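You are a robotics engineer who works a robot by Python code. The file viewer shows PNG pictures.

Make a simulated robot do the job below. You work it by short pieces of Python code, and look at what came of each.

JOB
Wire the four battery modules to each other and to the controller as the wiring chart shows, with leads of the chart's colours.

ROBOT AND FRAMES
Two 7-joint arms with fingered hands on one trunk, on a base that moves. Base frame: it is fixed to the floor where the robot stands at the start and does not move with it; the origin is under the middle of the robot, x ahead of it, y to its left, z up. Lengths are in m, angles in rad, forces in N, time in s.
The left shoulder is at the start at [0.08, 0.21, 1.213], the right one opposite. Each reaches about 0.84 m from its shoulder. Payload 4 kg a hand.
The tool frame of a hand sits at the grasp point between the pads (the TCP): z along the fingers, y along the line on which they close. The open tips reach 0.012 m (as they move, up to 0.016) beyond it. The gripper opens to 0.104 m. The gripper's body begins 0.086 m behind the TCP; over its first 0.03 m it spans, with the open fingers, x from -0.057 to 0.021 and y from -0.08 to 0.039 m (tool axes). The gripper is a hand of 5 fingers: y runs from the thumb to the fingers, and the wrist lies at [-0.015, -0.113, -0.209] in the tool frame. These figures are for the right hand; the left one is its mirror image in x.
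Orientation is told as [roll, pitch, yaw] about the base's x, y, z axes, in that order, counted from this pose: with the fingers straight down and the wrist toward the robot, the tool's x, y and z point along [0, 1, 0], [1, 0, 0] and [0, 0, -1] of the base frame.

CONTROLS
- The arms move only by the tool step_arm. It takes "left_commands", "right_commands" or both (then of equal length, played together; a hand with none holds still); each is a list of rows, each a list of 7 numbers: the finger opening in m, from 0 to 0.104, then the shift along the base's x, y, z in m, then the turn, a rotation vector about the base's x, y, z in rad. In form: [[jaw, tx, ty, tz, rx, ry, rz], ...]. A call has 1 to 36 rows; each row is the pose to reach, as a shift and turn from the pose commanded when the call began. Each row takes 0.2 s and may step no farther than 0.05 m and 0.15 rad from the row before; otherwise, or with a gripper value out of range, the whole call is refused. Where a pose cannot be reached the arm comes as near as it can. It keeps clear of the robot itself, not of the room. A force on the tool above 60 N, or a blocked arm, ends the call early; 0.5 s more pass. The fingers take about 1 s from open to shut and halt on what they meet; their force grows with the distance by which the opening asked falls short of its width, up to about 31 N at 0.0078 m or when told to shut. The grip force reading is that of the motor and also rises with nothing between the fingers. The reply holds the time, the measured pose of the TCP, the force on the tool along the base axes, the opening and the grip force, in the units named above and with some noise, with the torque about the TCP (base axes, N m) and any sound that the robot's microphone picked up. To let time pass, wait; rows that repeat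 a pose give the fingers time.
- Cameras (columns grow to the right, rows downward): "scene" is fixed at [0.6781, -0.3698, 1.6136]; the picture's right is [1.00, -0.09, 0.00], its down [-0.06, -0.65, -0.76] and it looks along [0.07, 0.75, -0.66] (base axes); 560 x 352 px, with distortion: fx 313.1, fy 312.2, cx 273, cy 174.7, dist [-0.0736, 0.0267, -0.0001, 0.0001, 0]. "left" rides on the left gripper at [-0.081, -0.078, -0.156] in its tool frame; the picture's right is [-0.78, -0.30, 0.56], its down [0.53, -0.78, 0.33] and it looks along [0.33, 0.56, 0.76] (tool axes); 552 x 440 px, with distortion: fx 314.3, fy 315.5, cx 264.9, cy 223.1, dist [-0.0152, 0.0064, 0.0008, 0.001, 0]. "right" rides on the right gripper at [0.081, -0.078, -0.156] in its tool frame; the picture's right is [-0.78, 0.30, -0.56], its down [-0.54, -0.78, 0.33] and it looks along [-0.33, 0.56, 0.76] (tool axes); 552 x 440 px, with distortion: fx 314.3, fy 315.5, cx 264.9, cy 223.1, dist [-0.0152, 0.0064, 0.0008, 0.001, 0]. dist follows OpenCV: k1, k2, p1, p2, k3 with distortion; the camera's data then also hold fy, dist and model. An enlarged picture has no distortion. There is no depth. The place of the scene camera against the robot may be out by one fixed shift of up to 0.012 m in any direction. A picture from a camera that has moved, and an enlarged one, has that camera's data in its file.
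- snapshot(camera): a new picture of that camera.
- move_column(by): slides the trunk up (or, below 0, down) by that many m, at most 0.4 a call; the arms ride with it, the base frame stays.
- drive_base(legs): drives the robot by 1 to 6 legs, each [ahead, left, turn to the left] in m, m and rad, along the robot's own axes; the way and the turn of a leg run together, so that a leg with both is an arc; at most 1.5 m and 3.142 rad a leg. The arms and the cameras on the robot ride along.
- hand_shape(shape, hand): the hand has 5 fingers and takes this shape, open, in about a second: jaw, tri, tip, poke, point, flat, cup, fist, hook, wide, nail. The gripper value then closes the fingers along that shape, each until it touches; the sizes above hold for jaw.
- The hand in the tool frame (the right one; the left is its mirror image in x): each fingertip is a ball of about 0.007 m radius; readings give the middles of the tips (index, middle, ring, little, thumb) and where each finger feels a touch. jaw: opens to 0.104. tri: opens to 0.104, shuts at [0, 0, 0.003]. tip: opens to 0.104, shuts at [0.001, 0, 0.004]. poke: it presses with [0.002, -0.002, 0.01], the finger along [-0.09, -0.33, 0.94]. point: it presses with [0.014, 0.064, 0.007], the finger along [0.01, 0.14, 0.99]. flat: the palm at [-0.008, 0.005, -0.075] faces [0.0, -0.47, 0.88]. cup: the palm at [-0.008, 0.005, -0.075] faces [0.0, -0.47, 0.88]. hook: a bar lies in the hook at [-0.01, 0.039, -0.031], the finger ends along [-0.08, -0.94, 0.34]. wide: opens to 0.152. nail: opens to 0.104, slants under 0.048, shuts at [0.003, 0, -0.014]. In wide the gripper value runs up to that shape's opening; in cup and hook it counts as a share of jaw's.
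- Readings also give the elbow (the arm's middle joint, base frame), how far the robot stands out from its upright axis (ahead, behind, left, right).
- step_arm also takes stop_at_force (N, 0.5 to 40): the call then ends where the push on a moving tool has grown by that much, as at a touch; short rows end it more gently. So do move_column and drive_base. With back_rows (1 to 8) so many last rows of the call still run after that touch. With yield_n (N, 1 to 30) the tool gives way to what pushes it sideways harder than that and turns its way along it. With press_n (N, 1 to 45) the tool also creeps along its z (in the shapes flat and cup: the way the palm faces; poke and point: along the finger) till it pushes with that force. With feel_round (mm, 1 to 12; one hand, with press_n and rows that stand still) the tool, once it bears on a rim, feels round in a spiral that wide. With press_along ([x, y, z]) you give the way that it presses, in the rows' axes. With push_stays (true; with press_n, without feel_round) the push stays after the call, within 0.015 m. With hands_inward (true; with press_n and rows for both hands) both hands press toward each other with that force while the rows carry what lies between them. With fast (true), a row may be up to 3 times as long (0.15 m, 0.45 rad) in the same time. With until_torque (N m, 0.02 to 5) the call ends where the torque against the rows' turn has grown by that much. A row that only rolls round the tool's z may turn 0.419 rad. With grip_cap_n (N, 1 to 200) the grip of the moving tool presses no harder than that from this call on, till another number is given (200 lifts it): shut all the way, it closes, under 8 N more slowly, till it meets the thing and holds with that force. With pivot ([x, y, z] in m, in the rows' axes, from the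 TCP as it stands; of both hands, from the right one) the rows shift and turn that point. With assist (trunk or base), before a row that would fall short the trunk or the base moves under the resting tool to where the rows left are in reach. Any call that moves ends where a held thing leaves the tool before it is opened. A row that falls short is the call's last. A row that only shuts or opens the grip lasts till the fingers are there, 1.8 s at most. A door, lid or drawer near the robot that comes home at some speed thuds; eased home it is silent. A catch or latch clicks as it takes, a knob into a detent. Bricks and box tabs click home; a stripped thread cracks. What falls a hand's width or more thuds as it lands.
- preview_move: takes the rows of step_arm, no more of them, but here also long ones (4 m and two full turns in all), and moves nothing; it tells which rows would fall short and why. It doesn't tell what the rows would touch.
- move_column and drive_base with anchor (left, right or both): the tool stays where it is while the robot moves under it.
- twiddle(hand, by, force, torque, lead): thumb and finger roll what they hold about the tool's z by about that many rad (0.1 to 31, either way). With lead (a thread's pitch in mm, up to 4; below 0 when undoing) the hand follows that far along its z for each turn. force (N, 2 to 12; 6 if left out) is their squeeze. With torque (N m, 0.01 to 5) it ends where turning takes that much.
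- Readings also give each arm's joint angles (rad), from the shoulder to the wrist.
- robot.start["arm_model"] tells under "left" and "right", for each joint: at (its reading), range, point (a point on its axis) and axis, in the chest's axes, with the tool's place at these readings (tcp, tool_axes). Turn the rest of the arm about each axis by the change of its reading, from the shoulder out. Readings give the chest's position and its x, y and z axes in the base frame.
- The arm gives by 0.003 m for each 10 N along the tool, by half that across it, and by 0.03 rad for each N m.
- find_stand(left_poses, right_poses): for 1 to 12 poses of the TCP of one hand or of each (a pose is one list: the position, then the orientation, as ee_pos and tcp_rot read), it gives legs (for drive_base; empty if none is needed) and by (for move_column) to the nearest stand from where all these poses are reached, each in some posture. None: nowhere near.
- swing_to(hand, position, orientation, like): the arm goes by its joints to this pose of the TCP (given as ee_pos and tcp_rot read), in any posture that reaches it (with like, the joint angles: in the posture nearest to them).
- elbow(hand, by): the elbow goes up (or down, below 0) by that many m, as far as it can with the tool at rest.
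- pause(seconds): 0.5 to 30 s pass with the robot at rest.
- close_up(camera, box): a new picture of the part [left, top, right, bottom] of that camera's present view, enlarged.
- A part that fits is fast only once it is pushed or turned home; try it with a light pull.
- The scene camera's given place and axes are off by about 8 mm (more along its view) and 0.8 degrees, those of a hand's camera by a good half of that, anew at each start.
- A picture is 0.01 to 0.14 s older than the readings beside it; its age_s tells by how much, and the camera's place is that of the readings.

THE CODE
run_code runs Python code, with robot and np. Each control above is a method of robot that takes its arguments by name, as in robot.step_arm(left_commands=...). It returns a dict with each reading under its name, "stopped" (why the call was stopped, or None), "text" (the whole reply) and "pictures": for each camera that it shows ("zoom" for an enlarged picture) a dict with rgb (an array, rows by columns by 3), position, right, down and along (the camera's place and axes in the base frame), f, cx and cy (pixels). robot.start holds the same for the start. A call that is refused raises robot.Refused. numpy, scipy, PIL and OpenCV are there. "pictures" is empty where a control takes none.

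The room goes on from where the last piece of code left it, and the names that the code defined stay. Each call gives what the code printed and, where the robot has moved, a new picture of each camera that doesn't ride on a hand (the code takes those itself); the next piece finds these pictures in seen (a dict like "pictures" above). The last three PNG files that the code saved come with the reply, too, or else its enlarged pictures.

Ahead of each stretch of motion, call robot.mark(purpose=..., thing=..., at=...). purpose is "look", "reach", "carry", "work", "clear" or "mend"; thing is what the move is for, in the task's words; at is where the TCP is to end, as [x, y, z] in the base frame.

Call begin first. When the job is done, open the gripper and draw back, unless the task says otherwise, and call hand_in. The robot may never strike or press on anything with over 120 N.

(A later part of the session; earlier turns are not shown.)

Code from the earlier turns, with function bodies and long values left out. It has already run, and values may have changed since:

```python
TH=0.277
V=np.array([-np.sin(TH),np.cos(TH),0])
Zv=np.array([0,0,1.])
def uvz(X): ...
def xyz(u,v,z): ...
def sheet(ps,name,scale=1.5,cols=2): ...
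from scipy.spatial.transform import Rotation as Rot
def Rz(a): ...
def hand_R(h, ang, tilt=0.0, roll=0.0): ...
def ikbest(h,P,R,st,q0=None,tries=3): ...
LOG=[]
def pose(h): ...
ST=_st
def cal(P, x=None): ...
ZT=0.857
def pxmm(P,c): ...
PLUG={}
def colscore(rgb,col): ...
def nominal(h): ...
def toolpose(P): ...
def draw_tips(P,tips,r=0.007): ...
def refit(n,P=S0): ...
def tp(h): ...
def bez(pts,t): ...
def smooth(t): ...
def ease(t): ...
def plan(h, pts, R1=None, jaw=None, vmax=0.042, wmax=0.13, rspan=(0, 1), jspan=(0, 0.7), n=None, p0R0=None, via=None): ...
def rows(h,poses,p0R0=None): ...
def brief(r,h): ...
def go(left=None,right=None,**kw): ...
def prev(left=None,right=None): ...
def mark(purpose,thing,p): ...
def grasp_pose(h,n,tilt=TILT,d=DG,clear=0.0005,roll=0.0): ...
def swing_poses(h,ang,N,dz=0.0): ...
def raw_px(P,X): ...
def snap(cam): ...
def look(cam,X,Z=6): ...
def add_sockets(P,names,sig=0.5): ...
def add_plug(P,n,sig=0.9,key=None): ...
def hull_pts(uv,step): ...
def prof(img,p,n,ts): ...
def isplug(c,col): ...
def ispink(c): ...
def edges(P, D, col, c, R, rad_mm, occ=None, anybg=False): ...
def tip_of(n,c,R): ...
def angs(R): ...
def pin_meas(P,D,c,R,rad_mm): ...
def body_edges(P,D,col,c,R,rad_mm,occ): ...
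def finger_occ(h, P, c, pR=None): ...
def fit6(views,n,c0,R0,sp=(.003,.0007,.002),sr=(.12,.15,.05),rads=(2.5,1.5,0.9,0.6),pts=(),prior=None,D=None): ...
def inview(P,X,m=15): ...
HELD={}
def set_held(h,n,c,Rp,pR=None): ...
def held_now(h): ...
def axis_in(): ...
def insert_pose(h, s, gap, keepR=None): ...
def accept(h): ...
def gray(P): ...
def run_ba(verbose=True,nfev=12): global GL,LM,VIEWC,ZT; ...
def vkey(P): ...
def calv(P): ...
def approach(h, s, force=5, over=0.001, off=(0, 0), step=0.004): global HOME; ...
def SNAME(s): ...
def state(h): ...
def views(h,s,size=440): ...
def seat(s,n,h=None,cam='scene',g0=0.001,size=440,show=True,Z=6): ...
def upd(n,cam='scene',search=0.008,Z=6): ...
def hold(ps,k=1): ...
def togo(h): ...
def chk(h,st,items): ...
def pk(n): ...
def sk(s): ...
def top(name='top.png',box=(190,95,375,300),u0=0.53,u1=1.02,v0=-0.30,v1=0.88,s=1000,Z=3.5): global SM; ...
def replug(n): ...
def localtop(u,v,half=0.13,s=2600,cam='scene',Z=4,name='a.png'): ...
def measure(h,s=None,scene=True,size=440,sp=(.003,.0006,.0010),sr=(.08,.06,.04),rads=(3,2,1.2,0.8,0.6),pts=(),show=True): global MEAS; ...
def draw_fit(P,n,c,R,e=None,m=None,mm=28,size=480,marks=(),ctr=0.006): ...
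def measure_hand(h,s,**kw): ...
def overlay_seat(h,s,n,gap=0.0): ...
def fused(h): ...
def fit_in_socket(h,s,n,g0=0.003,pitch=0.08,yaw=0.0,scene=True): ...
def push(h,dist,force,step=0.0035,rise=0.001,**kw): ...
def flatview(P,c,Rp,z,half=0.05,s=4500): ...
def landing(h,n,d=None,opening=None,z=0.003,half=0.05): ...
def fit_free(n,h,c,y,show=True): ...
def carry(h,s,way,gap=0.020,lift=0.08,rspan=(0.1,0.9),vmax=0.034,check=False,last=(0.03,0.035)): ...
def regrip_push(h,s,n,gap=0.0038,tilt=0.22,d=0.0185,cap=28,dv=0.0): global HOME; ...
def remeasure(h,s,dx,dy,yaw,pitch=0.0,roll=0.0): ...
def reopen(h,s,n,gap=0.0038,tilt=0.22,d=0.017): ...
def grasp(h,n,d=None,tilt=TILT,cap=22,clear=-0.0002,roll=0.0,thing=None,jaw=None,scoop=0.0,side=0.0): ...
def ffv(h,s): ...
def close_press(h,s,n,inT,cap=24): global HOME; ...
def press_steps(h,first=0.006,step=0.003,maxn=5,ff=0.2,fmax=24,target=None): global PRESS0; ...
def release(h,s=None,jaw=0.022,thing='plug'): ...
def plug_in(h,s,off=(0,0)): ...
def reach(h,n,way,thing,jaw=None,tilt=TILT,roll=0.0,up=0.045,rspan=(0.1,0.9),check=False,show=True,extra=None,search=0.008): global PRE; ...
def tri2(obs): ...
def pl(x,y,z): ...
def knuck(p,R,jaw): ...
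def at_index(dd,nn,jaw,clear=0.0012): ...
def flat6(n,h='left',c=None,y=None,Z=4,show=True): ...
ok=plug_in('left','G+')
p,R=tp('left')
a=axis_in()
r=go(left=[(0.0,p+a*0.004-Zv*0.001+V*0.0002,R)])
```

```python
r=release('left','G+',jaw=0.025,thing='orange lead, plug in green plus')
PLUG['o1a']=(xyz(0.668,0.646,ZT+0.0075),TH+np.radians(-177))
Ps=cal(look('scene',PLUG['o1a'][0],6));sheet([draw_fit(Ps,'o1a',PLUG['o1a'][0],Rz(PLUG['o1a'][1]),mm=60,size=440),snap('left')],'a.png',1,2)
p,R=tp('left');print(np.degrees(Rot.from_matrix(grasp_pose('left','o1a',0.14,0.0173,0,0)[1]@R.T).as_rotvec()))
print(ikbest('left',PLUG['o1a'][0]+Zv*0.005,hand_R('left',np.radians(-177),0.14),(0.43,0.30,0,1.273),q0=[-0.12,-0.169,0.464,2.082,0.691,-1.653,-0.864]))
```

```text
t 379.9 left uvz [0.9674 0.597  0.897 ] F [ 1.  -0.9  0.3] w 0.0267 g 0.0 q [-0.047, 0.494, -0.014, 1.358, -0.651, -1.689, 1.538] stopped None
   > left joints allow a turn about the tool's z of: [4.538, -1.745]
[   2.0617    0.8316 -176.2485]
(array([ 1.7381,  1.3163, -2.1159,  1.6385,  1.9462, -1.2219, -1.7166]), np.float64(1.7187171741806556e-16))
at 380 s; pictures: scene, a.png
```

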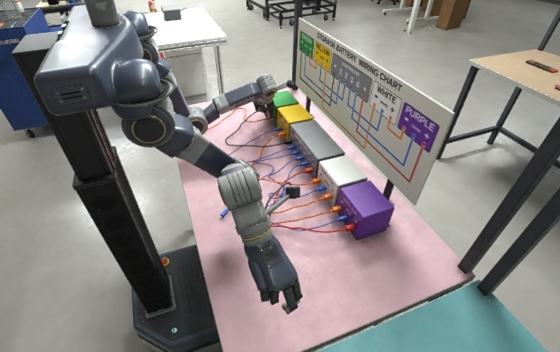

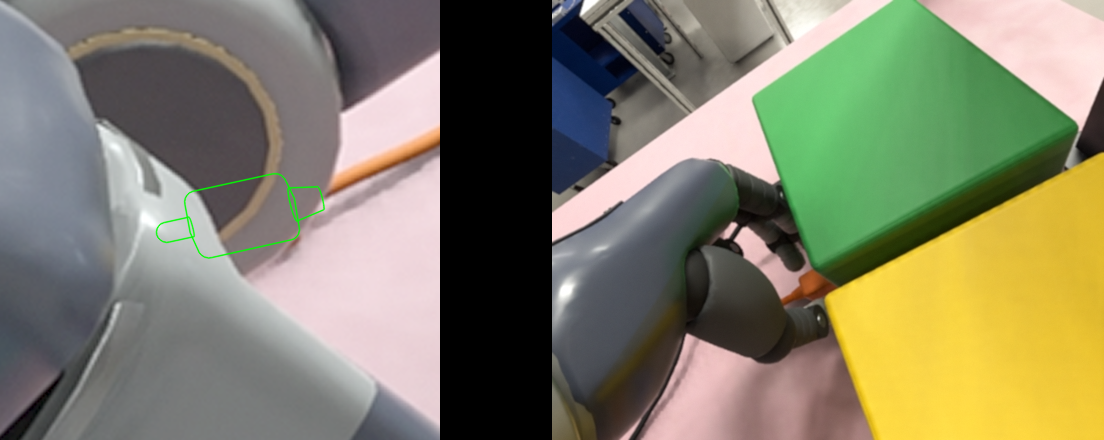

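```python
PLUG['o1a']=(xyz(0.665,0.644,ZT+0.0075),TH+np.radians(-170))
p,R=tp('left');a=axis_in()
for way in ([p+Zv*0.08-a*0.015,xyz(0.82,0.60,0.99)],[p+Zv*0.08-a*0.015,xyz(0.82,0.55,0.99)]):
    reach('left','o1a',way,'orange lead, plug for yellow minus',jaw=0.029,tilt=0.14,up=0.045,check=True,rspan=(0.08,0.97))
```

```text
33 left hand would fall short: row 24, 25, 26, 27, 28, 29, 30, 31, 32, 33 (row 24: joint 1, 6 at its end (1 is at the shoulder); short by 0.007 m and 0.052 rad; another posture of the arm reaches the last pose; with assist the robot looks for a place from which the rows are in reach)
left fingertips at the last pose, as now bent (base frame): [[0.468, 0.782, 0.907], [0.483, 0.791, 0.904], [0.494, 0.824, 0.961], [0.505, 0.831, 0.967], [0.46, 0.822, 0.907]]
[[0.966, 0.597, 0.902], [0.965, 0.597, 0.907], [0.962, 0.597, 0.914], [0.957, 0.597, 0.922], [0.951, 0.597, 0.929], [0.944, 0.598, 0.936], [0.935, 0.598, 0.943], [0.924, 0.599, 0.949], [0.912, 0.6, 0.955], [0.9, 0.602, 0.959], [0.886, 0.603, 0.963], [0.872, 0.605, 0.966], [0.857, 0.607, 0.968], [0.843, 0.609, 0.97], [0.828, 0.611, 0.97], [0.812, 0.613, 0.97], [0.798, 0.616, 0.97], [0.783, 0.619, 0.969], [0.768, 0.622, 0.967], [0.754, 0.624, 0.965], [0.741, 0.627, 0.962], [0.728, 0.63, 0.958], [0.716, 0.633, 0.954], [0.705, 0.635, 0.95], [0.695, 0.638, 0.944], [0.686, 0.64, 0.939], [0.679, 0.642, 0.932], [0.674, 0.643, 0.926], [0.671, 0.644, 0.919], [0.67, 0.645, 0.913], [0.669, 0.645, 0.909], [0.669, 0.645, 0.909], [0.669, 0.645, 0.909]]
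33 left hand would fall short: row 24, 25, 26, 27, 28, 29, 30, 31, 32, 33 (row 24: joint 1, 6 at its end (1 is at the shoulder); short by 0.014 m and 0.105 rad; another posture of the arm reaches the last pose; with assist the robot looks for a place from which the rows are in reach)
left fingertips at the last pose, as now bent (base frame): [[0.468, 0.782, 0.907], [0.483, 0.791, 0.904], [0.494, 0.824, 0.961], [0.505, 0.831, 0.967], [0.46, 0.822, 0.907]]
[[0.966, 0.597, 0.902], [0.965, 0.597, 0.908], [0.962, 0.596, 0.914], [0.957, 0.595, 0.922], [0.951, 0.594, 0.929], [0.944, 0.593, 0.937], [0.934, 0.592, 0.944], [0.924, 0.59, 0.95], [0.912, 0.589, 0.955], [0.899, 0.589, 0.96], [0.885, 0.588, 0.963], [0.87, 0.589, 0.966], [0.856, 0.589, 0.968], [0.84, 0.591, 0.97], [0.825, 0.593, 0.97], [0.81, 0.595, 0.97], [0.795, 0.598, 0.97], [0.78, 0.602, 0.969], [0.766, 0.605, 0.967], [0.752, 0.609, 0.964], [0.738, 0.614, 0.961], [0.726, 0.618, 0.958], [0.714, 0.623, 0.954], [0.704, 0.627, 0.949], [0.694, 0.632, 0.944], [0.686, 0.636, 0.938], [0.679, 0.639, 0.932], [0.674, 0.642, 0.926], [0.671, 0.644, 0.919], [0.67, 0.645, 0.913], [0.669, 0.645, 0.909], [0.669, 0.645, 0.909], [0.669, 0.645, 0.909]]
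at 380 s; pictures: scene
```

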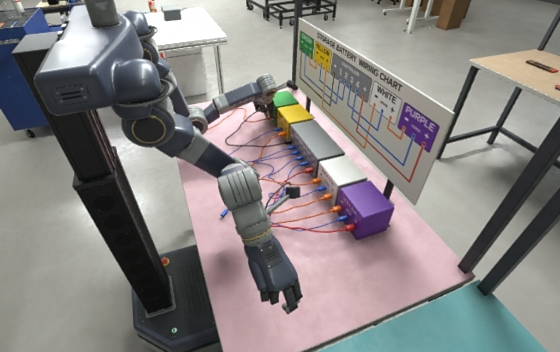

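```python
g,Rg=grasp_pose('left','o1a',0.14,0.0173,0,0);pre=g+Zv*0.045
def tryp(way,rspan,Rg=Rg,pre=pre,g=g):
    ps=plan('left',[p+Zv*0.08-a*0.015]+way+[pre+Zv*0.05,pre],Rg,0.029,rspan=rspan,wmax=0.148)
    ps2=ps+[(0.029,g,Rg)]
    if len(ps2)>36: ps2=ps2[1::2]+[ps2[-1]]
    t=robot.preview_move(left_commands=rows('left',ps2))['text'].split('\n')[0]
    print([uvz(w).round(2).tolist() for w in way],rspan,len(ps),t[:230])
for way in ([xyz(0.82,0.60,0.99)],[xyz(0.80,0.45,0.98)],[xyz(0.85,0.45,0.98),xyz(0.70,0.40,0.96)],[xyz(0.80,0.70,0.98)],[xyz(0.70,0.5,0.96)],[xyz(0.8,0.75,0.98),xyz(0.7,0.75,0.96)]):
    for rs in ((0.08,0.97),(0.08,0.75),(0.3,1.0)):
        tryp(way,rs)
```

```text
[[0.82, 0.6, 0.99]] (0.08, 0.97) 30 left hand would fall short: row 24, 25, 26, 27, 28, 29, 30, 31 (row 24: joint 1, 6 at its end (1 is at the shoulder); short by 0.014 m and 0.105 rad; another posture of the arm reaches the last pose; with assist the robot looks fo
[[0.82, 0.6, 0.99]] (0.08, 0.75) 40 every row is in reach
[[0.82, 0.6, 0.99]] (0.3, 1.0) 38 every row is in reach
[[0.8, 0.45, 0.98]] (0.08, 0.97) 30 every row is in reach
[[0.8, 0.45, 0.98]] (0.08, 0.75) 40 every row is in reach
[[0.8, 0.45, 0.98]] (0.3, 1.0) 38 every row is in reach
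[[0.85, 0.45, 0.98], [0.7, 0.4, 0.96]] (0.08, 0.97) 30 every row is in reach
[[0.85, 0.45, 0.98], [0.7, 0.4, 0.96]] (0.08, 0.75) 40 every row is in reach
[[0.85, 0.45, 0.98], [0.7, 0.4, 0.96]] (0.3, 1.0) 38 every row is in reach
[[0.8, 0.7, 0.98]] (0.08, 0.97) 30 left hand would fall short: row 24, 25, 26, 27, 28, 29, 30, 31 (row 24: joint 1, 6 at its end (1 is at the shoulder); short by 0.007 m and 0.052 rad; another posture of the arm reaches the last pose; with assist the robot looks fo
[[0.8, 0.7, 0.98]] (0.08, 0.75) 40 every row is in reach
[[0.8, 0.7, 0.98]] (0.3, 1.0) 38 left hand would fall short: row 17, 18, 19, 20 (row 17: joint 6, 7 at its end (1 is at the shoulder); short by 0.004 m and 0.052 rad; another posture of the arm reaches the last pose; with assist the robot looks for a place from w
[[0.7, 0.5, 0.96]] (0.08, 0.97) 30 every row is in reach
[[0.7, 0.5, 0.96]] (0.08, 0.75) 40 every row is in reach
[[0.7, 0.5, 0.96]] (0.3, 1.0) 38 every row is in reach
[[0.8, 0.75, 0.98], [0.7, 0.75, 0.96]] (0.08, 0.97) 30 left hand would fall short: row 23, 24, 25, 26, 27, 28, 29, 30, 31 (row 23: joint 1, 6 at its end (1 is at the shoulder); short by 0.006 m and 0.035 rad; another posture of the arm reaches the last pose; with assist the robot look
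[[0.8, 0.75, 0.98], [0.7, 0.75, 0.96]] (0.08, 0.75) 40 every row is in reach
[[0.8, 0.75, 0.98], [0.7, 0.75, 0.96]] (0.3, 1.0) 38 left hand would fall short: row 17, 18, 19, 20 (row 17: joint 6, 7 at its end (1 is at the shoulder); short by 0.007 m and 0.087 rad; another posture of the arm reaches the last pose; with assist the robot looks for a place from w
at 380 s; pictures: scene
```

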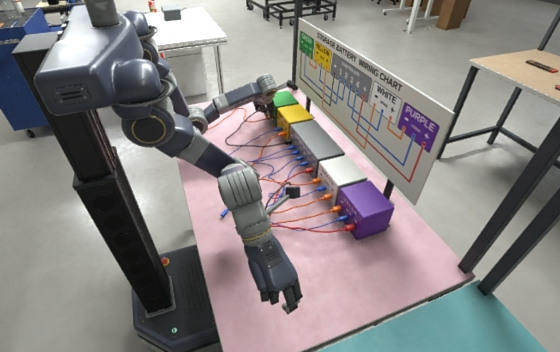

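```python
p,R=tp('left');a=axis_in()
r=reach('left','o1a',[p+Zv*0.08-a*0.015,xyz(0.78,0.45,0.98)],'orange lead, plug for yellow minus',jaw=0.029,tilt=0.14,up=0.045,rspan=(0.08,0.96),search=0.025,extra=lambda:seat('G+','o1b',show=False))
print(uvz(np.array(ST['left_elbow'])))
top('c.png',box=(190,90,330,230),u0=0.53,u1=1.02,v0=0.25,v1=0.90,s=1600,Z=4)
```

```text
33 left hand would fall short: row 22, 23, 24, 25, 26, 27, 28, 29, 30, 31, 32, 33 (row 22: joint 1, 6 at its end (1 is at the shoulder); short by 0.013 m and 0.105 rad; another posture of the arm reaches the last pose; with assist the robot looks for a place from which the rows are in reach)
left fingertips at the last pose, as now bent (base frame): [[0.468, 0.782, 0.907], [0.483, 0.791, 0.904], [0.494, 0.824, 0.961], [0.505, 0.831, 0.967], [0.46, 0.822, 0.907]]
[[0.966, 0.597, 0.902], [0.964, 0.596, 0.908], [0.96, 0.594, 0.915], [0.955, 0.591, 0.922], [0.949, 0.588, 0.929], [0.94, 0.583, 0.935], [0.931, 0.579, 0.941], [0.92, 0.574, 0.947], [0.908, 0.569, 0.951], [0.894, 0.564, 0.955], [0.88, 0.56, 0.959], [0.865, 0.557, 0.962], [0.85, 0.555, 0.964], [0.834, 0.554, 0.966], [0.817, 0.555, 0.966], [0.801, 0.557, 0.967], [0.785, 0.56, 0.966], [0.77, 0.565, 0.965], [0.755, 0.571, 0.964], [0.741, 0.577, 0.962], [0.728, 0.585, 0.959], [0.717, 0.593, 0.956], [0.706, 0.602, 0.952], [0.697, 0.61, 0.948], [0.689, 0.618, 0.943], [0.683, 0.626, 0.938], [0.677, 0.633, 0.932], [0.673, 0.638, 0.926], [0.671, 0.642, 0.92], [0.67, 0.644, 0.914], [0.669, 0.645, 0.909], [0.669, 0.645, 0.909], [0.669, 0.645, 0.909]]
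[0.6326 0.5024 1.001 ]
at 380 s; pictures: scene, c.png
```

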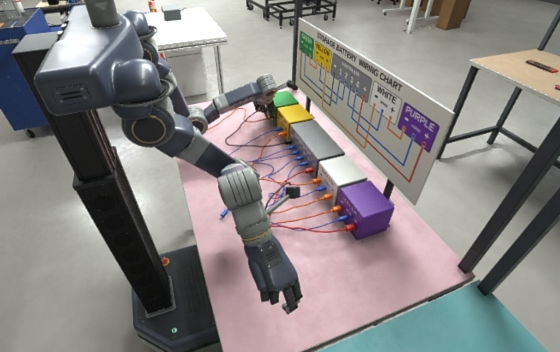

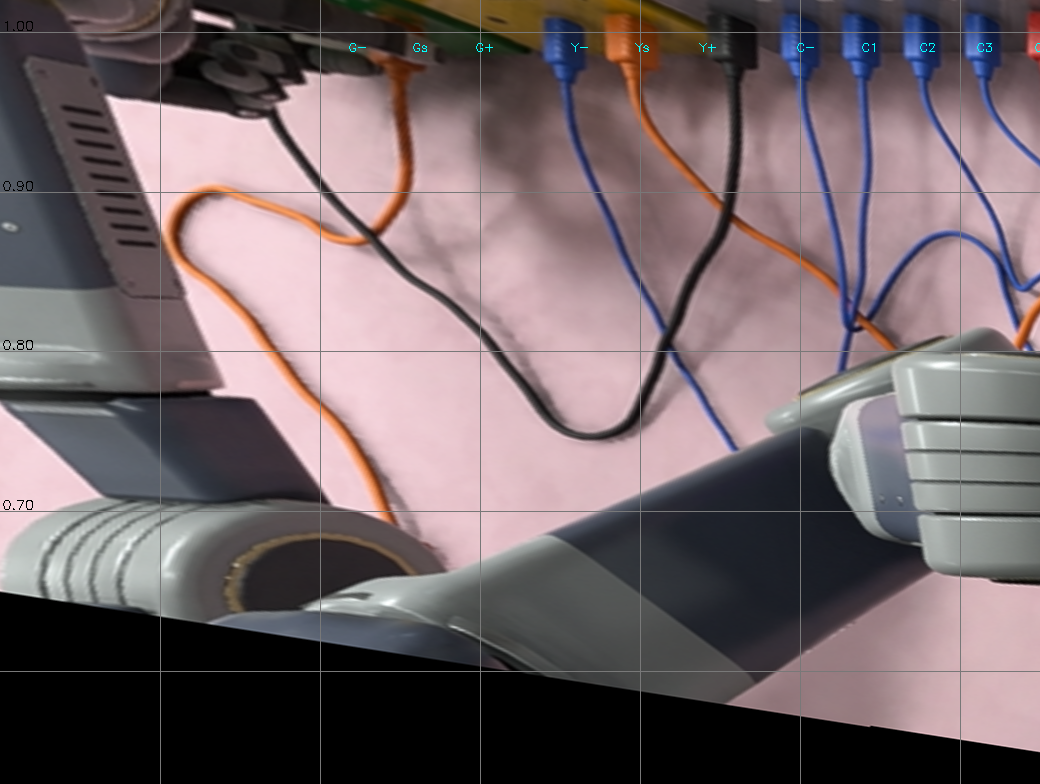

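```python
g,Rg=grasp_pose('left','o1a',0.14,0.0173,0,0);pre=g+Zv*0.045
def mk(way,rspan,wmax=0.148):
    return plan('left',[p+Zv*0.08-a*0.015]+way+[pre+Zv*0.05,pre],Rg,0.029,rspan=rspan,wmax=wmax)
def ok_(ps):
    r=robot.preview_move(left_commands=rows('left',ps));return r
r_=ok_(mk([xyz(0.8,0.45,0.98)],(0.08,0.97)));print({k:v for k,v in r_.items() if k!='pictures'})
for way in ([xyz(0.80,0.45,0.98)],[xyz(0.80,0.35,0.98)],[xyz(0.85,0.50,0.98),xyz(0.72,0.42,0.96)],[xyz(0.85,0.45,0.98),xyz(0.70,0.40,0.96)],[xyz(0.88,0.55,0.98),xyz(0.85,0.55,0.98)],[xyz(0.88,0.50,0.98),xyz(0.80,0.45,0.97)]):
    out=[]
    for rs in ((0.05,0.97),(0.05,0.92),(0.05,0.87),(0.1,1.0)):
        ps=mk(way,rs)
        if len(ps)>35: out.append('long');continue
        out.append((len(ps),ok_(ps+[(0.029,g,Rg)])['text'].startswith('every')))
    print([uvz(w).round(2).tolist() for w in way],out)
```

```text
{'stopped': None, 'text': 'every row is in reach\nleft fingertips at the last pose, as now bent (base frame): [[0.467, 0.782, 0.907], [0.483, 0.79, 0.904], [0.493, 0.823, 0.961], [0.504, 0.831, 0.967], [0.459, 0.822, 0.907]]', 'every row is in reach': '', 'left fingertips at the last pose, as now bent (base frame)': [[0.467, 0.782, 0.907], [0.483, 0.79, 0.904], [0.493, 0.823, 0.961], [0.504, 0.831, 0.967], [0.459, 0.822, 0.907]]}
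[[0.8, 0.45, 0.98]] [(29, False), (31, False), (33, False), (30, False)]
[[0.8, 0.35, 0.98]] [(29, True), (31, True), (33, False), (30, True)]
[[0.85, 0.5, 0.98], [0.72, 0.42, 0.96]] [(29, True), (31, True), (33, True), (30, True)]
[[0.85, 0.45, 0.98], [0.7, 0.4, 0.96]] [(29, True), (31, True), (33, True), (30, True)]
[[0.88, 0.55, 0.98], [0.85, 0.55, 0.98]] [(29, False), (31, False), (33, False), (30, False)]
[[0.88, 0.5, 0.98], [0.8, 0.45, 0.97]] [(29, True), (31, False), (33, False), (30, True)]
at 380 s; pictures: scene
```

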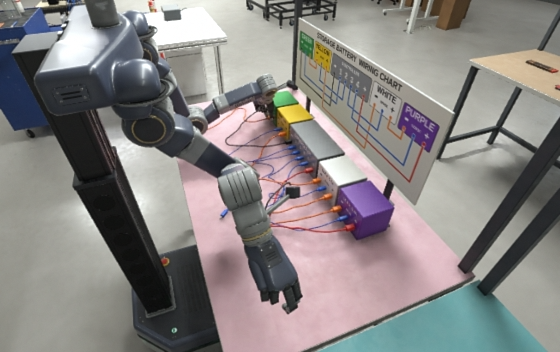

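```python
p,R=tp('left');a=axis_in()
r=reach('left','o1a',[p+Zv*0.08-a*0.015,xyz(0.85,0.47,0.98),xyz(0.71,0.41,0.96)],'orange lead, plug for yellow minus',jaw=0.029,tilt=0.14,up=0.045,rspan=(0.06,0.97),search=0.025,extra=lambda:seat('G+','o1b',show=False))
print(uvz(np.array(ST['left_elbow'])))
```

```text
t 388.1 left uvz [0.6688 0.6443 0.9103] F [ 0.   0.1 -0.2] w 0.0281 g 0.0 q [-1.162, -0.871, 1.511, 1.752, 1.522, -1.775, -1.492] stopped None
   > left joints allow a turn about the tool's z of: [1.571, -3.142]
o1a left [0.6677 0.6377 0.8588] -150.9 shift [ 2.7 -6.3] err 0.12
G+ gap mm -0.5 side [-0.  -0.2] [ 0.6  0.  -1.1] 0.18 [[79, 12, 0, False]] [0.4 0.7 0.5]
[0.3974 0.7107 1.083 ]
at 388 s; pictures: scene, a.png
```

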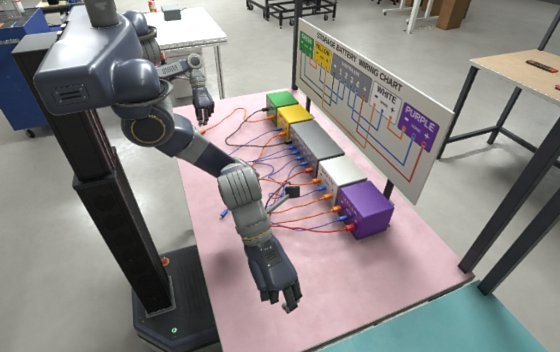

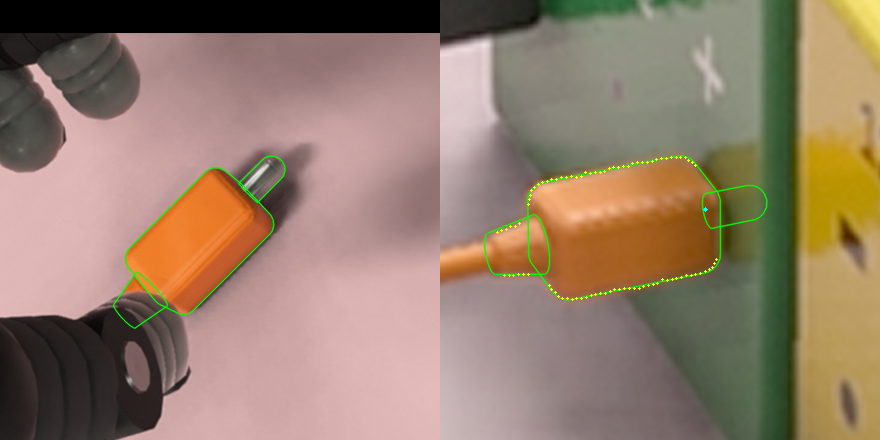

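```python
c,y=PLUG['o1a'];P=cal(look('left',c,4))
c6,R6,I=fit6([(P,finger_occ('left',P,c),True)],'o1a',c,Rz(y),sp=(.003,.003,.0003),sr=(.3,.05,.1));print(uvz(c6),angs(R6),I['rms'])
if abs(angs(R6)[2])<12:
    r=grasp('left','o1a',d=0.0176,tilt=0.14,clear=0.0,thing='orange lead, plug for yellow minus')
    print(ST['left_fingertips'])
    measure('left',scene=False)
    for way in ([xyz(0.67,0.53,0.92),xyz(0.76,0.46,0.935),xyz(0.86,0.535,0.935)],[xyz(0.68,0.56,0.92),xyz(0.78,0.52,0.935),xyz(0.86,0.535,0.935)]):
        carry('left','Y-',way,lift=0.04,last=(0.03,0.02),rspan=(0.03,0.85),check=True)
```

```text
[0.6678 0.6378 0.8588] [-153.1   -0.1    0.4] 0.47
t 391.0 left uvz [0.6724 0.6406 0.8633] F [-0.3  0.7  2.1] w 0.0096 g 22.1 q [-0.944, -0.745, 1.382, 1.731, 1.388, -1.604, -1.393] stopped None
   > left_touch: [[-0.0093, 0.0072, 0.0036], [0.0092, 0.0083, 0.0037], -, -, [0.0002, -0.0082, 0.0032]]
   > left joints allow a turn about the tool's z of: [2.443, -2.967]
held [-0.0029 -0.0003  0.0051]
[[-0.0095, 0.011, 0.0035], [0.0092, 0.012, 0.0029], [0.0244, -0.0066, -0.0598], [0.0356, -0.0075, -0.0644], [0.0004, -0.0125, 0.0025]]
in hand [-0.0023 -0.0008  0.0057] moved [-0.5 -0.5 -0.6] angles [-154.8   -0.3   -0.6] dp [-0.7 -0.1 -1.1] d0 [-0.7 -0.1 -1.1] rms 0.36 sd [0.9 1.  1.5] [[71, 8, 2, True]]
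32 every row is in reach
left fingertips at the last pose, as now bent (base frame): [[0.762, 0.786, 0.894], [0.745, 0.782, 0.892], [0.727, 0.757, 0.952], [0.716, 0.753, 0.956], [0.76, 0.76, 0.893]]
[[0.672, 0.64, 0.868], [0.672, 0.637, 0.874], [0.673, 0.632, 0.88], [0.674, 0.625, 0.885], [0.676, 0.617, 0.891], [0.679, 0.607, 0.896], [0.682, 0.596, 0.9], [0.688, 0.585, 0.905], [0.694, 0.574, 0.909], [0.703, 0.563, 0.912], [0.712, 0.552, 0.916], [0.724, 0.543, 0.919], [0.737, 0.534, 0.921], [0.751, 0.528, 0.923], [0.766, 0.523, 0.925], [0.782, 0.52, 0.926], [0.797, 0.518, 0.926], [0.813, 0.518, 0.926], [0.828, 0.519, 0.926], [0.843, 0.521, 0.925], [0.857, 0.523, 0.923], [0.87, 0.526, 0.921], [0.883, 0.528, 0.919], [0.894, 0.531, 0.916], [0.905, 0.533, 0.913], [0.915, 0.535, 0.91], [0.923, 0.536, 0.906], [0.93, 0.536, 0.903], [0.935, 0.536, 0.9], [0.94, 0.536, 0.897], [0.94, 0.536, 0.897], [0.94, 0.536, 0.897]]
32 every row is in reach
left fingertips at the last pose, as now bent (base frame): [[0.762, 0.786, 0.894], [0.745, 0.782, 0.892], [0.727, 0.757, 0.952], [0.716, 0.753, 0.956], [0.76, 0.76, 0.893]]
[[0.672, 0.64, 0.868], [0.673, 0.638, 0.874], [0.674, 0.635, 0.88], [0.676, 0.629, 0.886], [0.679, 0.622, 0.892], [0.683, 0.614, 0.897], [0.689, 0.606, 0.902], [0.696, 0.597, 0.906], [0.704, 0.588, 0.91], [0.714, 0.58, 0.914], [0.725, 0.572, 0.917], [0.737, 0.565, 0.92], [0.75, 0.558, 0.922], [0.764, 0.553, 0.924], [0.778, 0.548, 0.925], [0.792, 0.544, 0.926], [0.806, 0.541, 0.926], [0.821, 0.539, 0.926], [0.835, 0.537, 0.926], [0.849, 0.536, 0.925], [0.862, 0.535, 0.923], [0.875, 0.535, 0.921], [0.886, 0.535, 0.919], [0.897, 0.535, 0.916], [0.907, 0.536, 0.913], [0.916, 0.536, 0.909], [0.924, 0.536, 0.906], [0.93, 0.536, 0.903], [0.936, 0.536, 0.9], [0.94, 0.536, 0.897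], [0.94, 0.536, 0.897], [0.94, 0.536, 0.897]]
at 391 s; pictures: scene, a.png
```

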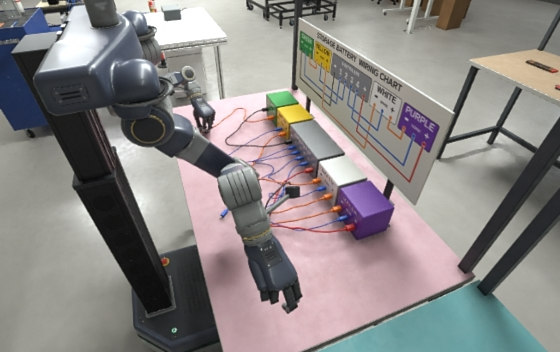

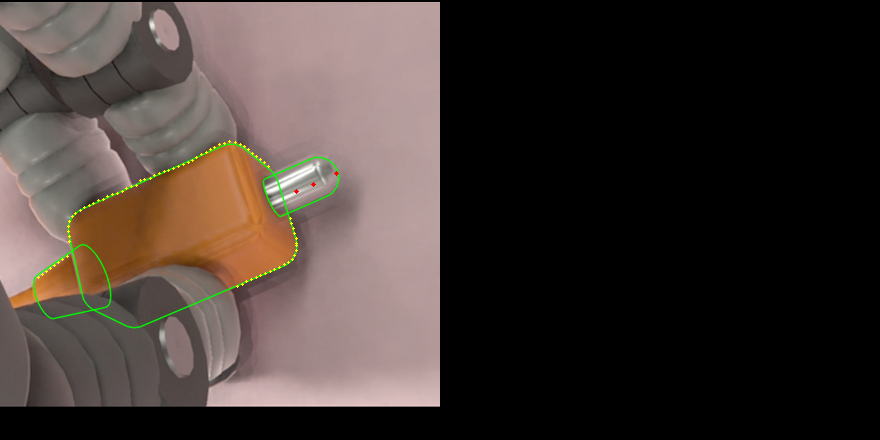

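```python
H=HELD['left'];H['c']=np.array([-0.0025,-0.0006,0.0055]);H['R']=MEAS['pR'][1].T@Rz(TH+np.radians(-154.3))
r=carry('left','Y-',[xyz(0.67,0.53,0.92),xyz(0.76,0.46,0.935),xyz(0.86,0.535,0.935)],lift=0.04,last=(0.03,0.02),rspan=(0.03,0.85))
print(ST['left_fingertips'],uvz(np.array(ST['left_elbow'])))
top('c.png',box=(190,90,330,230),u0=0.53,u1=1.02,v0=0.25,v1=0.90,s=1600,Z=4)
```

```text
t 397.7 left uvz [0.9388 0.5369 0.8956] F [-0.8  0.  -0.3] w 0.0089 g 21.8 q [-0.143, 0.476, -0.11, 1.386, -0.642, -1.878, 1.724] stopped None
   > left_touch: [[-0.009, 0.0074, 0.004], [0.0087, 0.0075, 0.0028], -, -, [-0.0003, -0.0082, 0.0029]]
   > left joints allow a turn about the tool's z of: [5.061, -1.745]
in hand [-0.0027 -0.0012  0.0056] moved [ 0.3 -0.6 -0.1] angles [ 0.5  0.1 -0.4] dp [-0.4  0.4  1.6] d0 [ 0.2 -0.3  0.6] rms 0.26 sd [0.5 1.1 0.9] [[62, 8, 2, True], [38, 12, 1, True]]
tip - socket (uvz, mm) [-21.2   0.3   0.6]
[[-0.0095, 0.011, 0.0035], [0.0092, 0.012, 0.0029], [0.0255, -0.0043, -0.0658], [0.0362, -0.0044, -0.0694], [-0.0002, -0.0122, 0.003]] [0.6278 0.4929 0.9984]
at 398 s; pictures: scene, a.png, c.png
```

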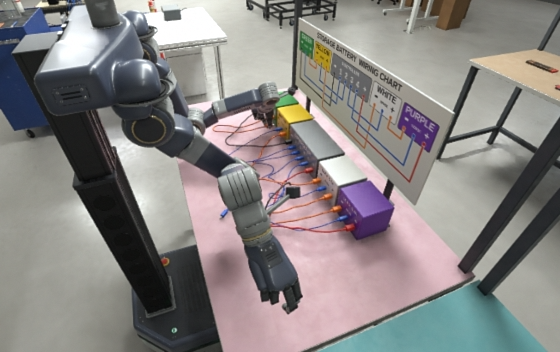

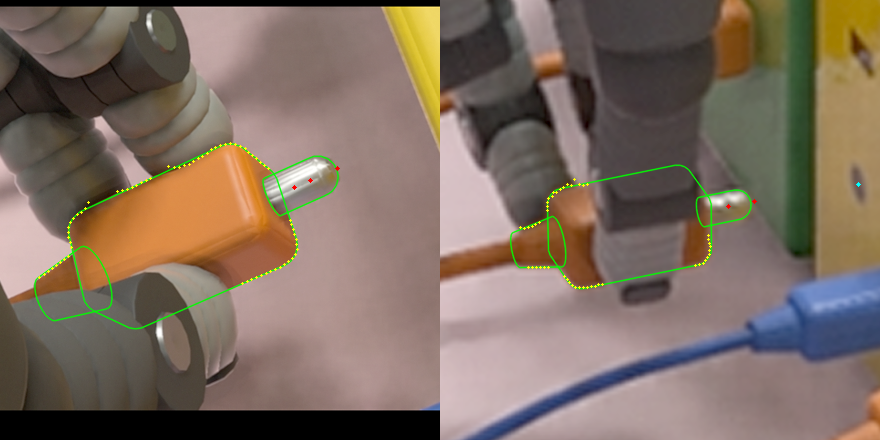

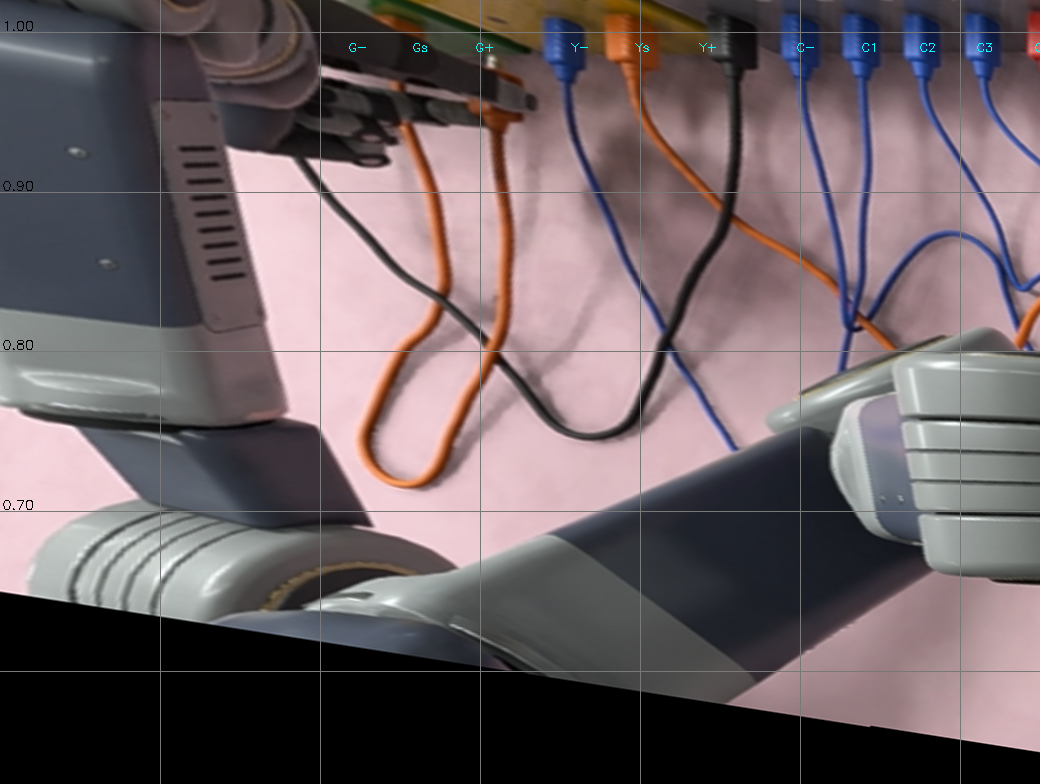

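```python
ok=plug_in('left','Y-',off=(0.0005,-0.0002));print(ok)
overlay_seat('left','Y-','o1a')
```

```text
t 400.1 left uvz [0.965  0.5371 0.8955] F [-0.1  0.  -0.9] w 0.009 g 22.1 q [-0.141, 0.555, -0.099, 1.269, -0.632, -1.84, 1.737] stopped stopped in row 9 (left hand): the force on the tool changed by as much as was asked; the commanded pose now lies on the row's line, as far along as the tool got
   > left_touch: [[-0.0091, 0.0067, 0.0037], [0.0099, 0.0081, 0.0032], -, -, [0.0003, -0.0078, 0.0036]]
   > left joints allow a turn about the tool's z of: [4.887, -1.571]
   > stopped in row 9 (left hand): the force on the tool changed by as much as was asked; the commanded pose now lies on the row's line, as far along as the tool got
   to home (uvz, mm) [ 4.  -0.3 -0.8]
 cmd 9 moved [ 3.9  0.3 -0.3] F [-8.7  1.9  0.2] T [0.08 0.05 0.02] tips x [-0.0095, 0.0092, 0.0013] 
 cmd 12 moved [ 6.6  0.1 -0.7] F [-12.6   3.4   1.2] T [-0.02  0.06  0.04] tips x [-0.0095, 0.0092, 0.0013] 
 cmd 15 moved [ 7. -0. -1.] F [-16.2   3.8   0.5] T [0.02 0.09 0.08] tips x [-0.0095, 0.0092, 0.0005] 
 cmd 18 moved [ 8.1 -0.8 -0.1] F [-18.7   4.6   1.8] T [0.03 0.02 0.13] tips x [-0.0095, 0.0087, 0.0031] 
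False
at 403 s; pictures: scene, a.png
```

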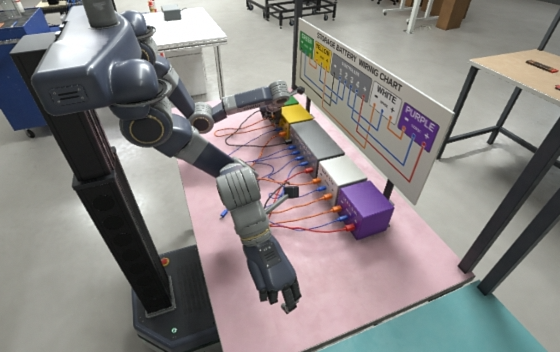

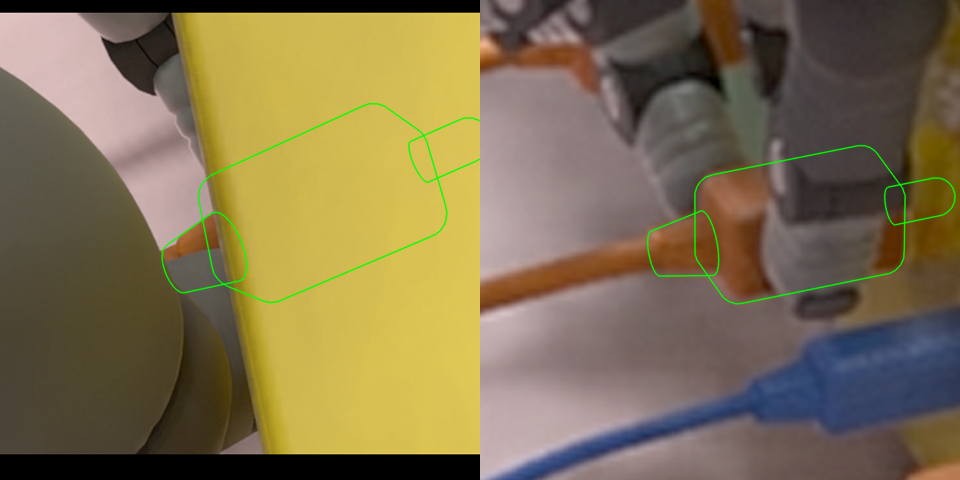

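```python
for t in LOG[-6:]:
    print([l for l in t.split('\n') if 'heard' in l or 'snap' in l or l.startswith('time')])
print(sum('snap' in t for t in LOG if t))
```

```text
['time: 397.7']
['time: 400.1']
['time: 401.2']
['time: 401.8']
['time: 402.2']
['time: 402.9']
16
at 403 s; pictures: none, as the robot has not moved
```

```python
ims=[seat('Y-','o1a',h='left',show=False,size=420,g0=0.0),seat('Ys','b1b',h='left',show=False,size=420,g0=0.0),seat('Y+','o2b',h='left',show=False,size=420,g0=0.0)]
sheet(ims,'a.png',1,3)
P=cal(look('scene',LM['Y-'],6));sheet([P],'b.png',2.2,1)
print(uvz(tp('left')[0]),uvz(pose('left')[0]),uvz(LM['Y-']),ST['left_touch'],ST['left_fingertips'])
```

```text
Y- gap mm -0.9 side [0.3 0.5] [0.9 0.2 0.2] 0.3 [[28, 12, 0, False]] [0.4 0.8 0.7]
Ys gap mm 0.5 side [-0.  -0.2] [ 0.5 -0.1 -1.4] 0.24 [[82, 17, 0, False]] [0.3 0.7 0.7]
Y+ gap mm -0.0 side [ 0. -0.] [0.9 0.6 0.7] 0.31 [[28, 12, 0, False]] [0.4 0.9 0.8]
[0.9743 0.5377 0.8957] [0.9726 0.5359 0.8961] [0.9866 0.5363 0.8915] [[-0.0088, 0.0067, 0.0043], [0.0091, 0.0084, 0.0032], None, None, [0.0025, -0.0076, 0.0021]] [[-0.0095, 0.011, 0.0035], [0.0087, 0.0127, 0.0029], [0.0255, -0.0043, -0.0658], [0.0362, -0.0044, -0.0694], [0.0031, -0.012, 0.0022]]
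at 403 s; pictures: a.png, b.png
```

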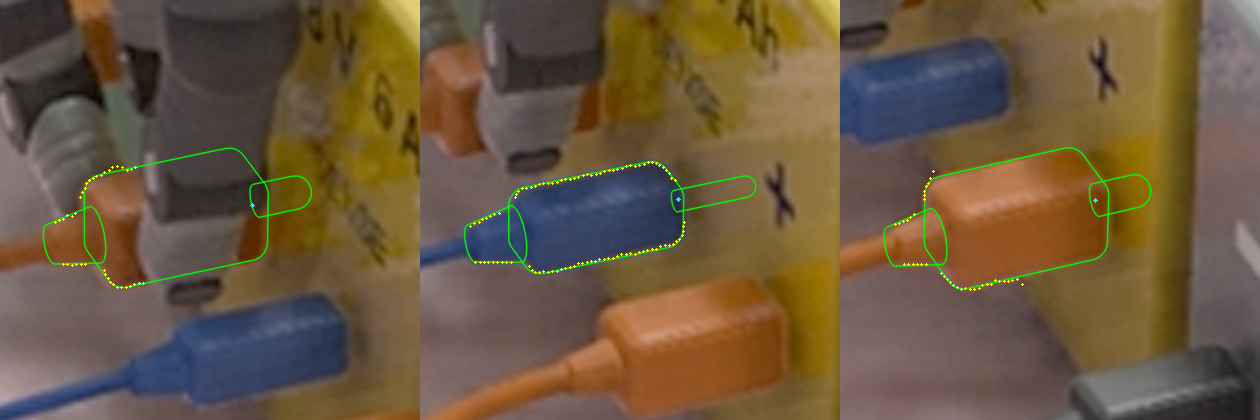

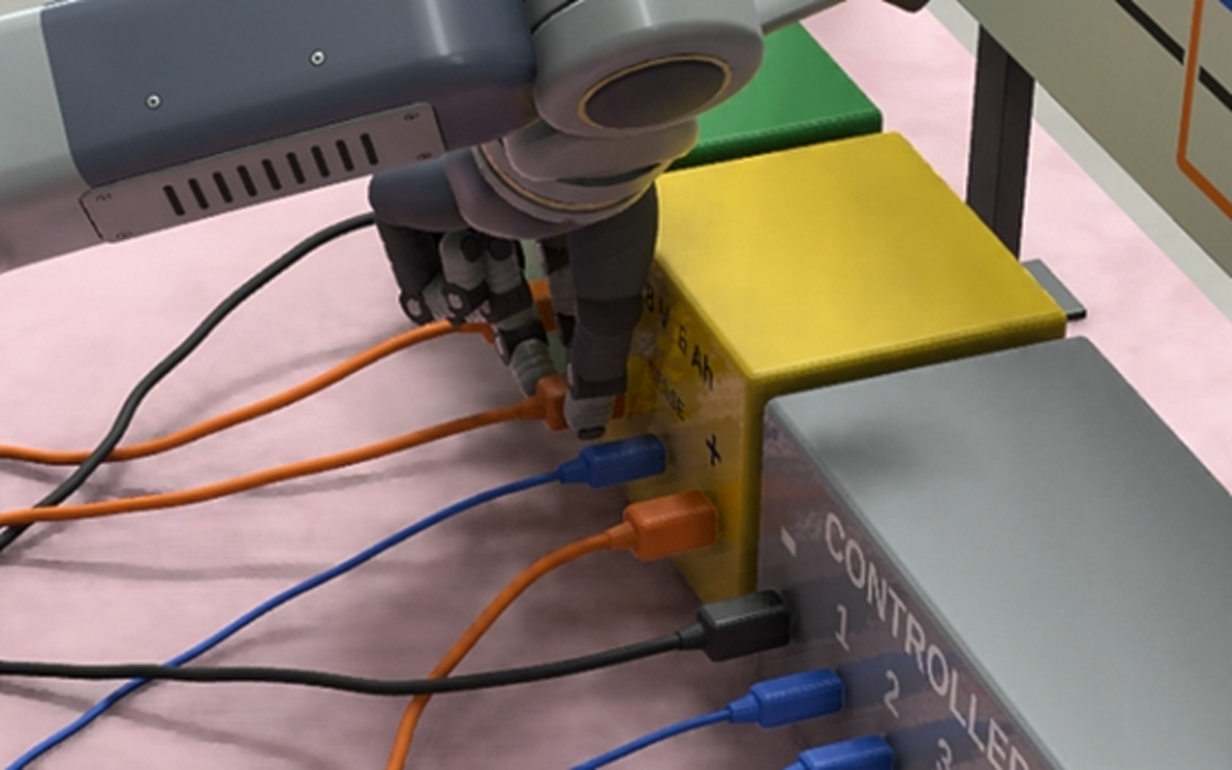

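```python
p,R=tp('left');a=axis_in();mark('work','orange lead, plug in yellow minus: light pull',p-a*0.007)
F0=uvz(np.array(ST['left_ft_force']))
b=-a*0.0135+V*0.0032
r=go(left=[(0.0,p+b*0.4,R),(0.0,p+b*0.8,R),(0.0,p+b,R),(0.0,p+b,R),(0.0,p+b,R)])
print(uvz(np.array(r['left_ft_force'])),[l for l in r['text'].split('\n') if 'mean' in l or 'heard' in l],r['left_fingertips'])
seat('Y-','o1a',h='left',g0=0.0);
```

```text
t 404.1 left uvz [0.9707 0.5369 0.8962] F [ 4.3  2.  -0.9] w 0.0084 g 21.8 q [-0.143, 0.572, -0.098, 1.244, -0.632, -1.829, 1.742] stopped None
   > left_touch: [[-0.0091, 0.0071, 0.0046], [0.0092, 0.009, 0.0025], -, -, [0.0018, -0.0074, 0.0024]]
   > left joints allow a turn about the tool's z of: [4.887, -1.571]
[ 4.3105  1.9973 -0.9   ] ['left_mean force: [1.76, 2.81, -1.87]', 'right_mean force: [0.0, -0.12, -0.24]'] [[-0.0099, 0.0109, 0.0037], [0.0086, 0.0122, 0.0038], [0.0255, -0.0043, -0.0658], [0.0362, -0.0044, -0.0694], [0.001, -0.0117, 0.0018]]
Y- gap mm -0.9 side [0.3 0.3] [ 0.9  0.3 -0.9] 0.22 [[25, 12, 0, False]] [0.4 0.8 0.7]
at 404 s; pictures: scene, a.png
```

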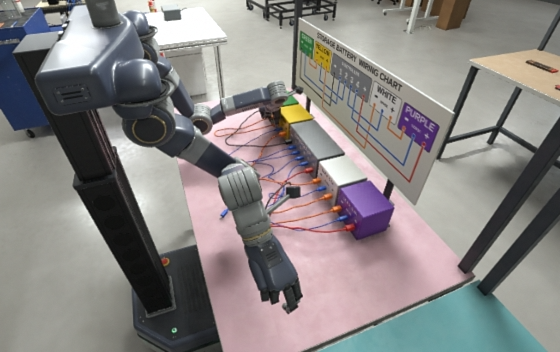

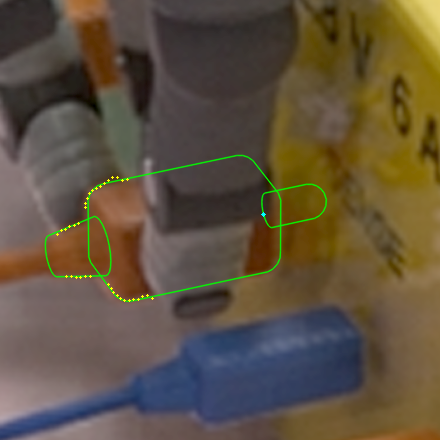

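```python
p,R=tp('left');b=V*0.0018-Zv*0.0004-a*0.0003
r=go(left=[(0.0,p+b,R)]*4)
print(uvz(np.array(r['left_ft_force'])),uvz(np.array(r['left_mean force'])),r['left_torque'],[l for l in r['text'].split('\n') if 'heard' in l])
seat('Y-','o1a',h='left',g0=0.0);
```

```text
t 405.0 left uvz [0.9721 0.5376 0.8955] F [ 5.2 -0.7 -1.1] w 0.008 g 21.8 q [-0.14, 0.569, -0.096, 1.25, -0.632, -1.826, 1.738] stopped None
   > left_touch: [[-0.0098, 0.007, 0.0041], [0.0084, 0.0078, 0.0035], -, -, [0.0011, -0.0083, 0.0031]]
   > left joints allow a turn about the tool's z of: [4.887, -1.571]
[ 5.2206 -0.6525 -1.1   ] [ 4.9913 -0.7641 -1.31  ] [-0.01, 0.01, -0.02] []
Y- gap mm -0.7 side [0.3 0.5] [ 0.5  0.1 -0.7] 0.24 [[24, 12, 0, False]] [0.4 0.8 0.7]
at 405 s; pictures: scene, a.png
```

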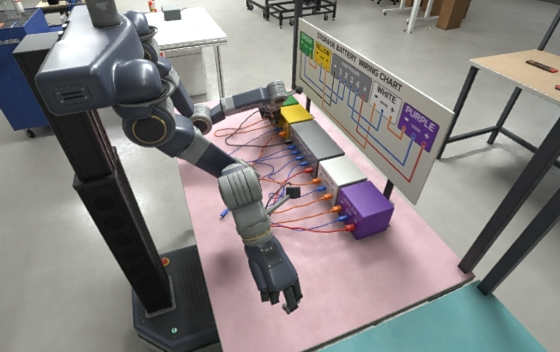

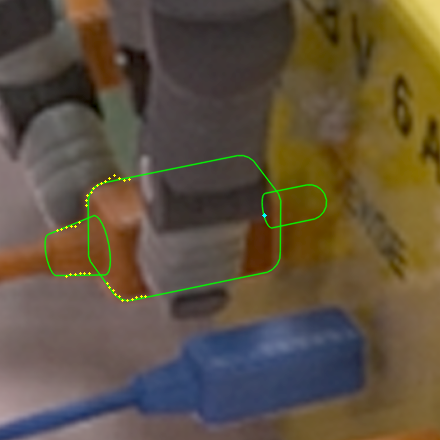

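```python
p,R=tp('left');mark('clear','orange lead, plug in yellow minus',p-a*0.02+Zv*0.04)
r=go(left=[(0.008,p+a*0.001,R),(0.022,p+a*0.001,R)]);HELD.pop('left',None)
Ps=upd('b2b',search=0.01)
top('c.png',box=(190,90,330,240),u0=0.53,u1=1.02,v0=0.0,v1=0.80,s=1500,Z=4)
p,R=tp('left')
for way in ([xyz(0.85,0.40,0.99)],[xyz(0.85,0.45,0.99),xyz(0.80,0.25,0.98)]):
    reach('left','b2b',[p+Zv*0.08-a*0.015]+way,'x',tilt=0.10,check=True)
```

```text
t 406.5 left uvz [0.9704 0.5376 0.8953] F [0.1 0.9 0. ] w 0.0228 g 0.0 q [-0.14, 0.571, -0.096, 1.243, -0.632, -1.827, 1.738] stopped None
   > left joints allow a turn about the tool's z of: [4.887, -1.571]
b2b scene [0.6454 0.142  0.8573] -136.7 shift [-0.6 -0.1] err 0.08
30 left hand would fall short: row 25, 26, 27, 28, 29, 30 (row 25: the arm would meet the other arm; short by 0.014 m and 0.052 rad; the last pose is in reach with the trunk moved by 0.05 m; with assist the robot looks for a place from which the rows are in reach)
left fingertips at the last pose, as now bent (base frame): [[0.594, 0.3, 0.906], [0.603, 0.316, 0.904], [0.593, 0.347, 0.962], [0.598, 0.358, 0.969], [0.567, 0.327, 0.906]]
[[0.968, 0.537, 0.903], [0.965, 0.535, 0.913], [0.959, 0.529, 0.924], [0.951, 0.521, 0.933], [0.941, 0.51, 0.942], [0.929, 0.497, 0.949], [0.916, 0.482, 0.955], [0.903, 0.465, 0.96], [0.888, 0.447, 0.963], [0.873, 0.429, 0.966], [0.858, 0.409, 0.968], [0.842, 0.389, 0.969], [0.826, 0.369, 0.97], [0.809, 0.349, 0.97], [0.793, 0.328, 0.969], [0.777, 0.308, 0.968], [0.761, 0.288, 0.966], [0.746, 0.269, 0.963], [0.731, 0.25, 0.96], [0.717, 0.232, 0.957], [0.704, 0.215, 0.953], [0.691, 0.199, 0.948], [0.68, 0.185, 0.943], [0.67, 0.172, 0.938], [0.661, 0.161, 0.931], [0.654, 0.152, 0.924], [0.65, 0.147, 0.916], [0.649, 0.145, 0.908], [0.649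, 0.145, 0.908], [0.649, 0.145, 0.908]]
30 left hand would fall short: row 24, 25, 26, 27, 28, 29, 30 (row 24: the arm would meet the other arm; short by 0.016 m and 0.07 rad; the last pose is in reach with the trunk moved by 0.05 m; with assist the robot looks for a place from which the rows are in reach)
left fingertips at the last pose, as now bent (base frame): [[0.594, 0.3, 0.906], [0.603, 0.316, 0.904], [0.593, 0.347, 0.962], [0.598, 0.358, 0.969], [0.567, 0.327, 0.906]]
[[0.968, 0.537, 0.903], [0.965, 0.535, 0.914], [0.958, 0.531, 0.925], [0.95, 0.524, 0.935], [0.939, 0.514, 0.945], [0.927, 0.501, 0.953], [0.915, 0.486, 0.96], [0.901, 0.468, 0.965], [0.888, 0.45, 0.969], [0.873, 0.43, 0.972], [0.859, 0.409, 0.974], [0.844, 0.388, 0.975], [0.83, 0.366, 0.976], [0.815, 0.344, 0.976], [0.8, 0.322, 0.975], [0.785, 0.3, 0.974], [0.769, 0.279, 0.972], [0.754, 0.259, 0.969], [0.739, 0.24, 0.966], [0.725, 0.222, 0.963], [0.71, 0.205, 0.959], [0.697, 0.19, 0.954], [0.684, 0.176, 0.948], [0.672, 0.165, 0.942], [0.662, 0.156, 0.934], [0.654, 0.149, 0.926], [0.65, 0.146, 0.916], [0.649, 0.145, 0.908], [0.649, 0.145, 0.908], [0.649, 0.145, 0.908]]
at 406 s; pictures: scene, c.png
```

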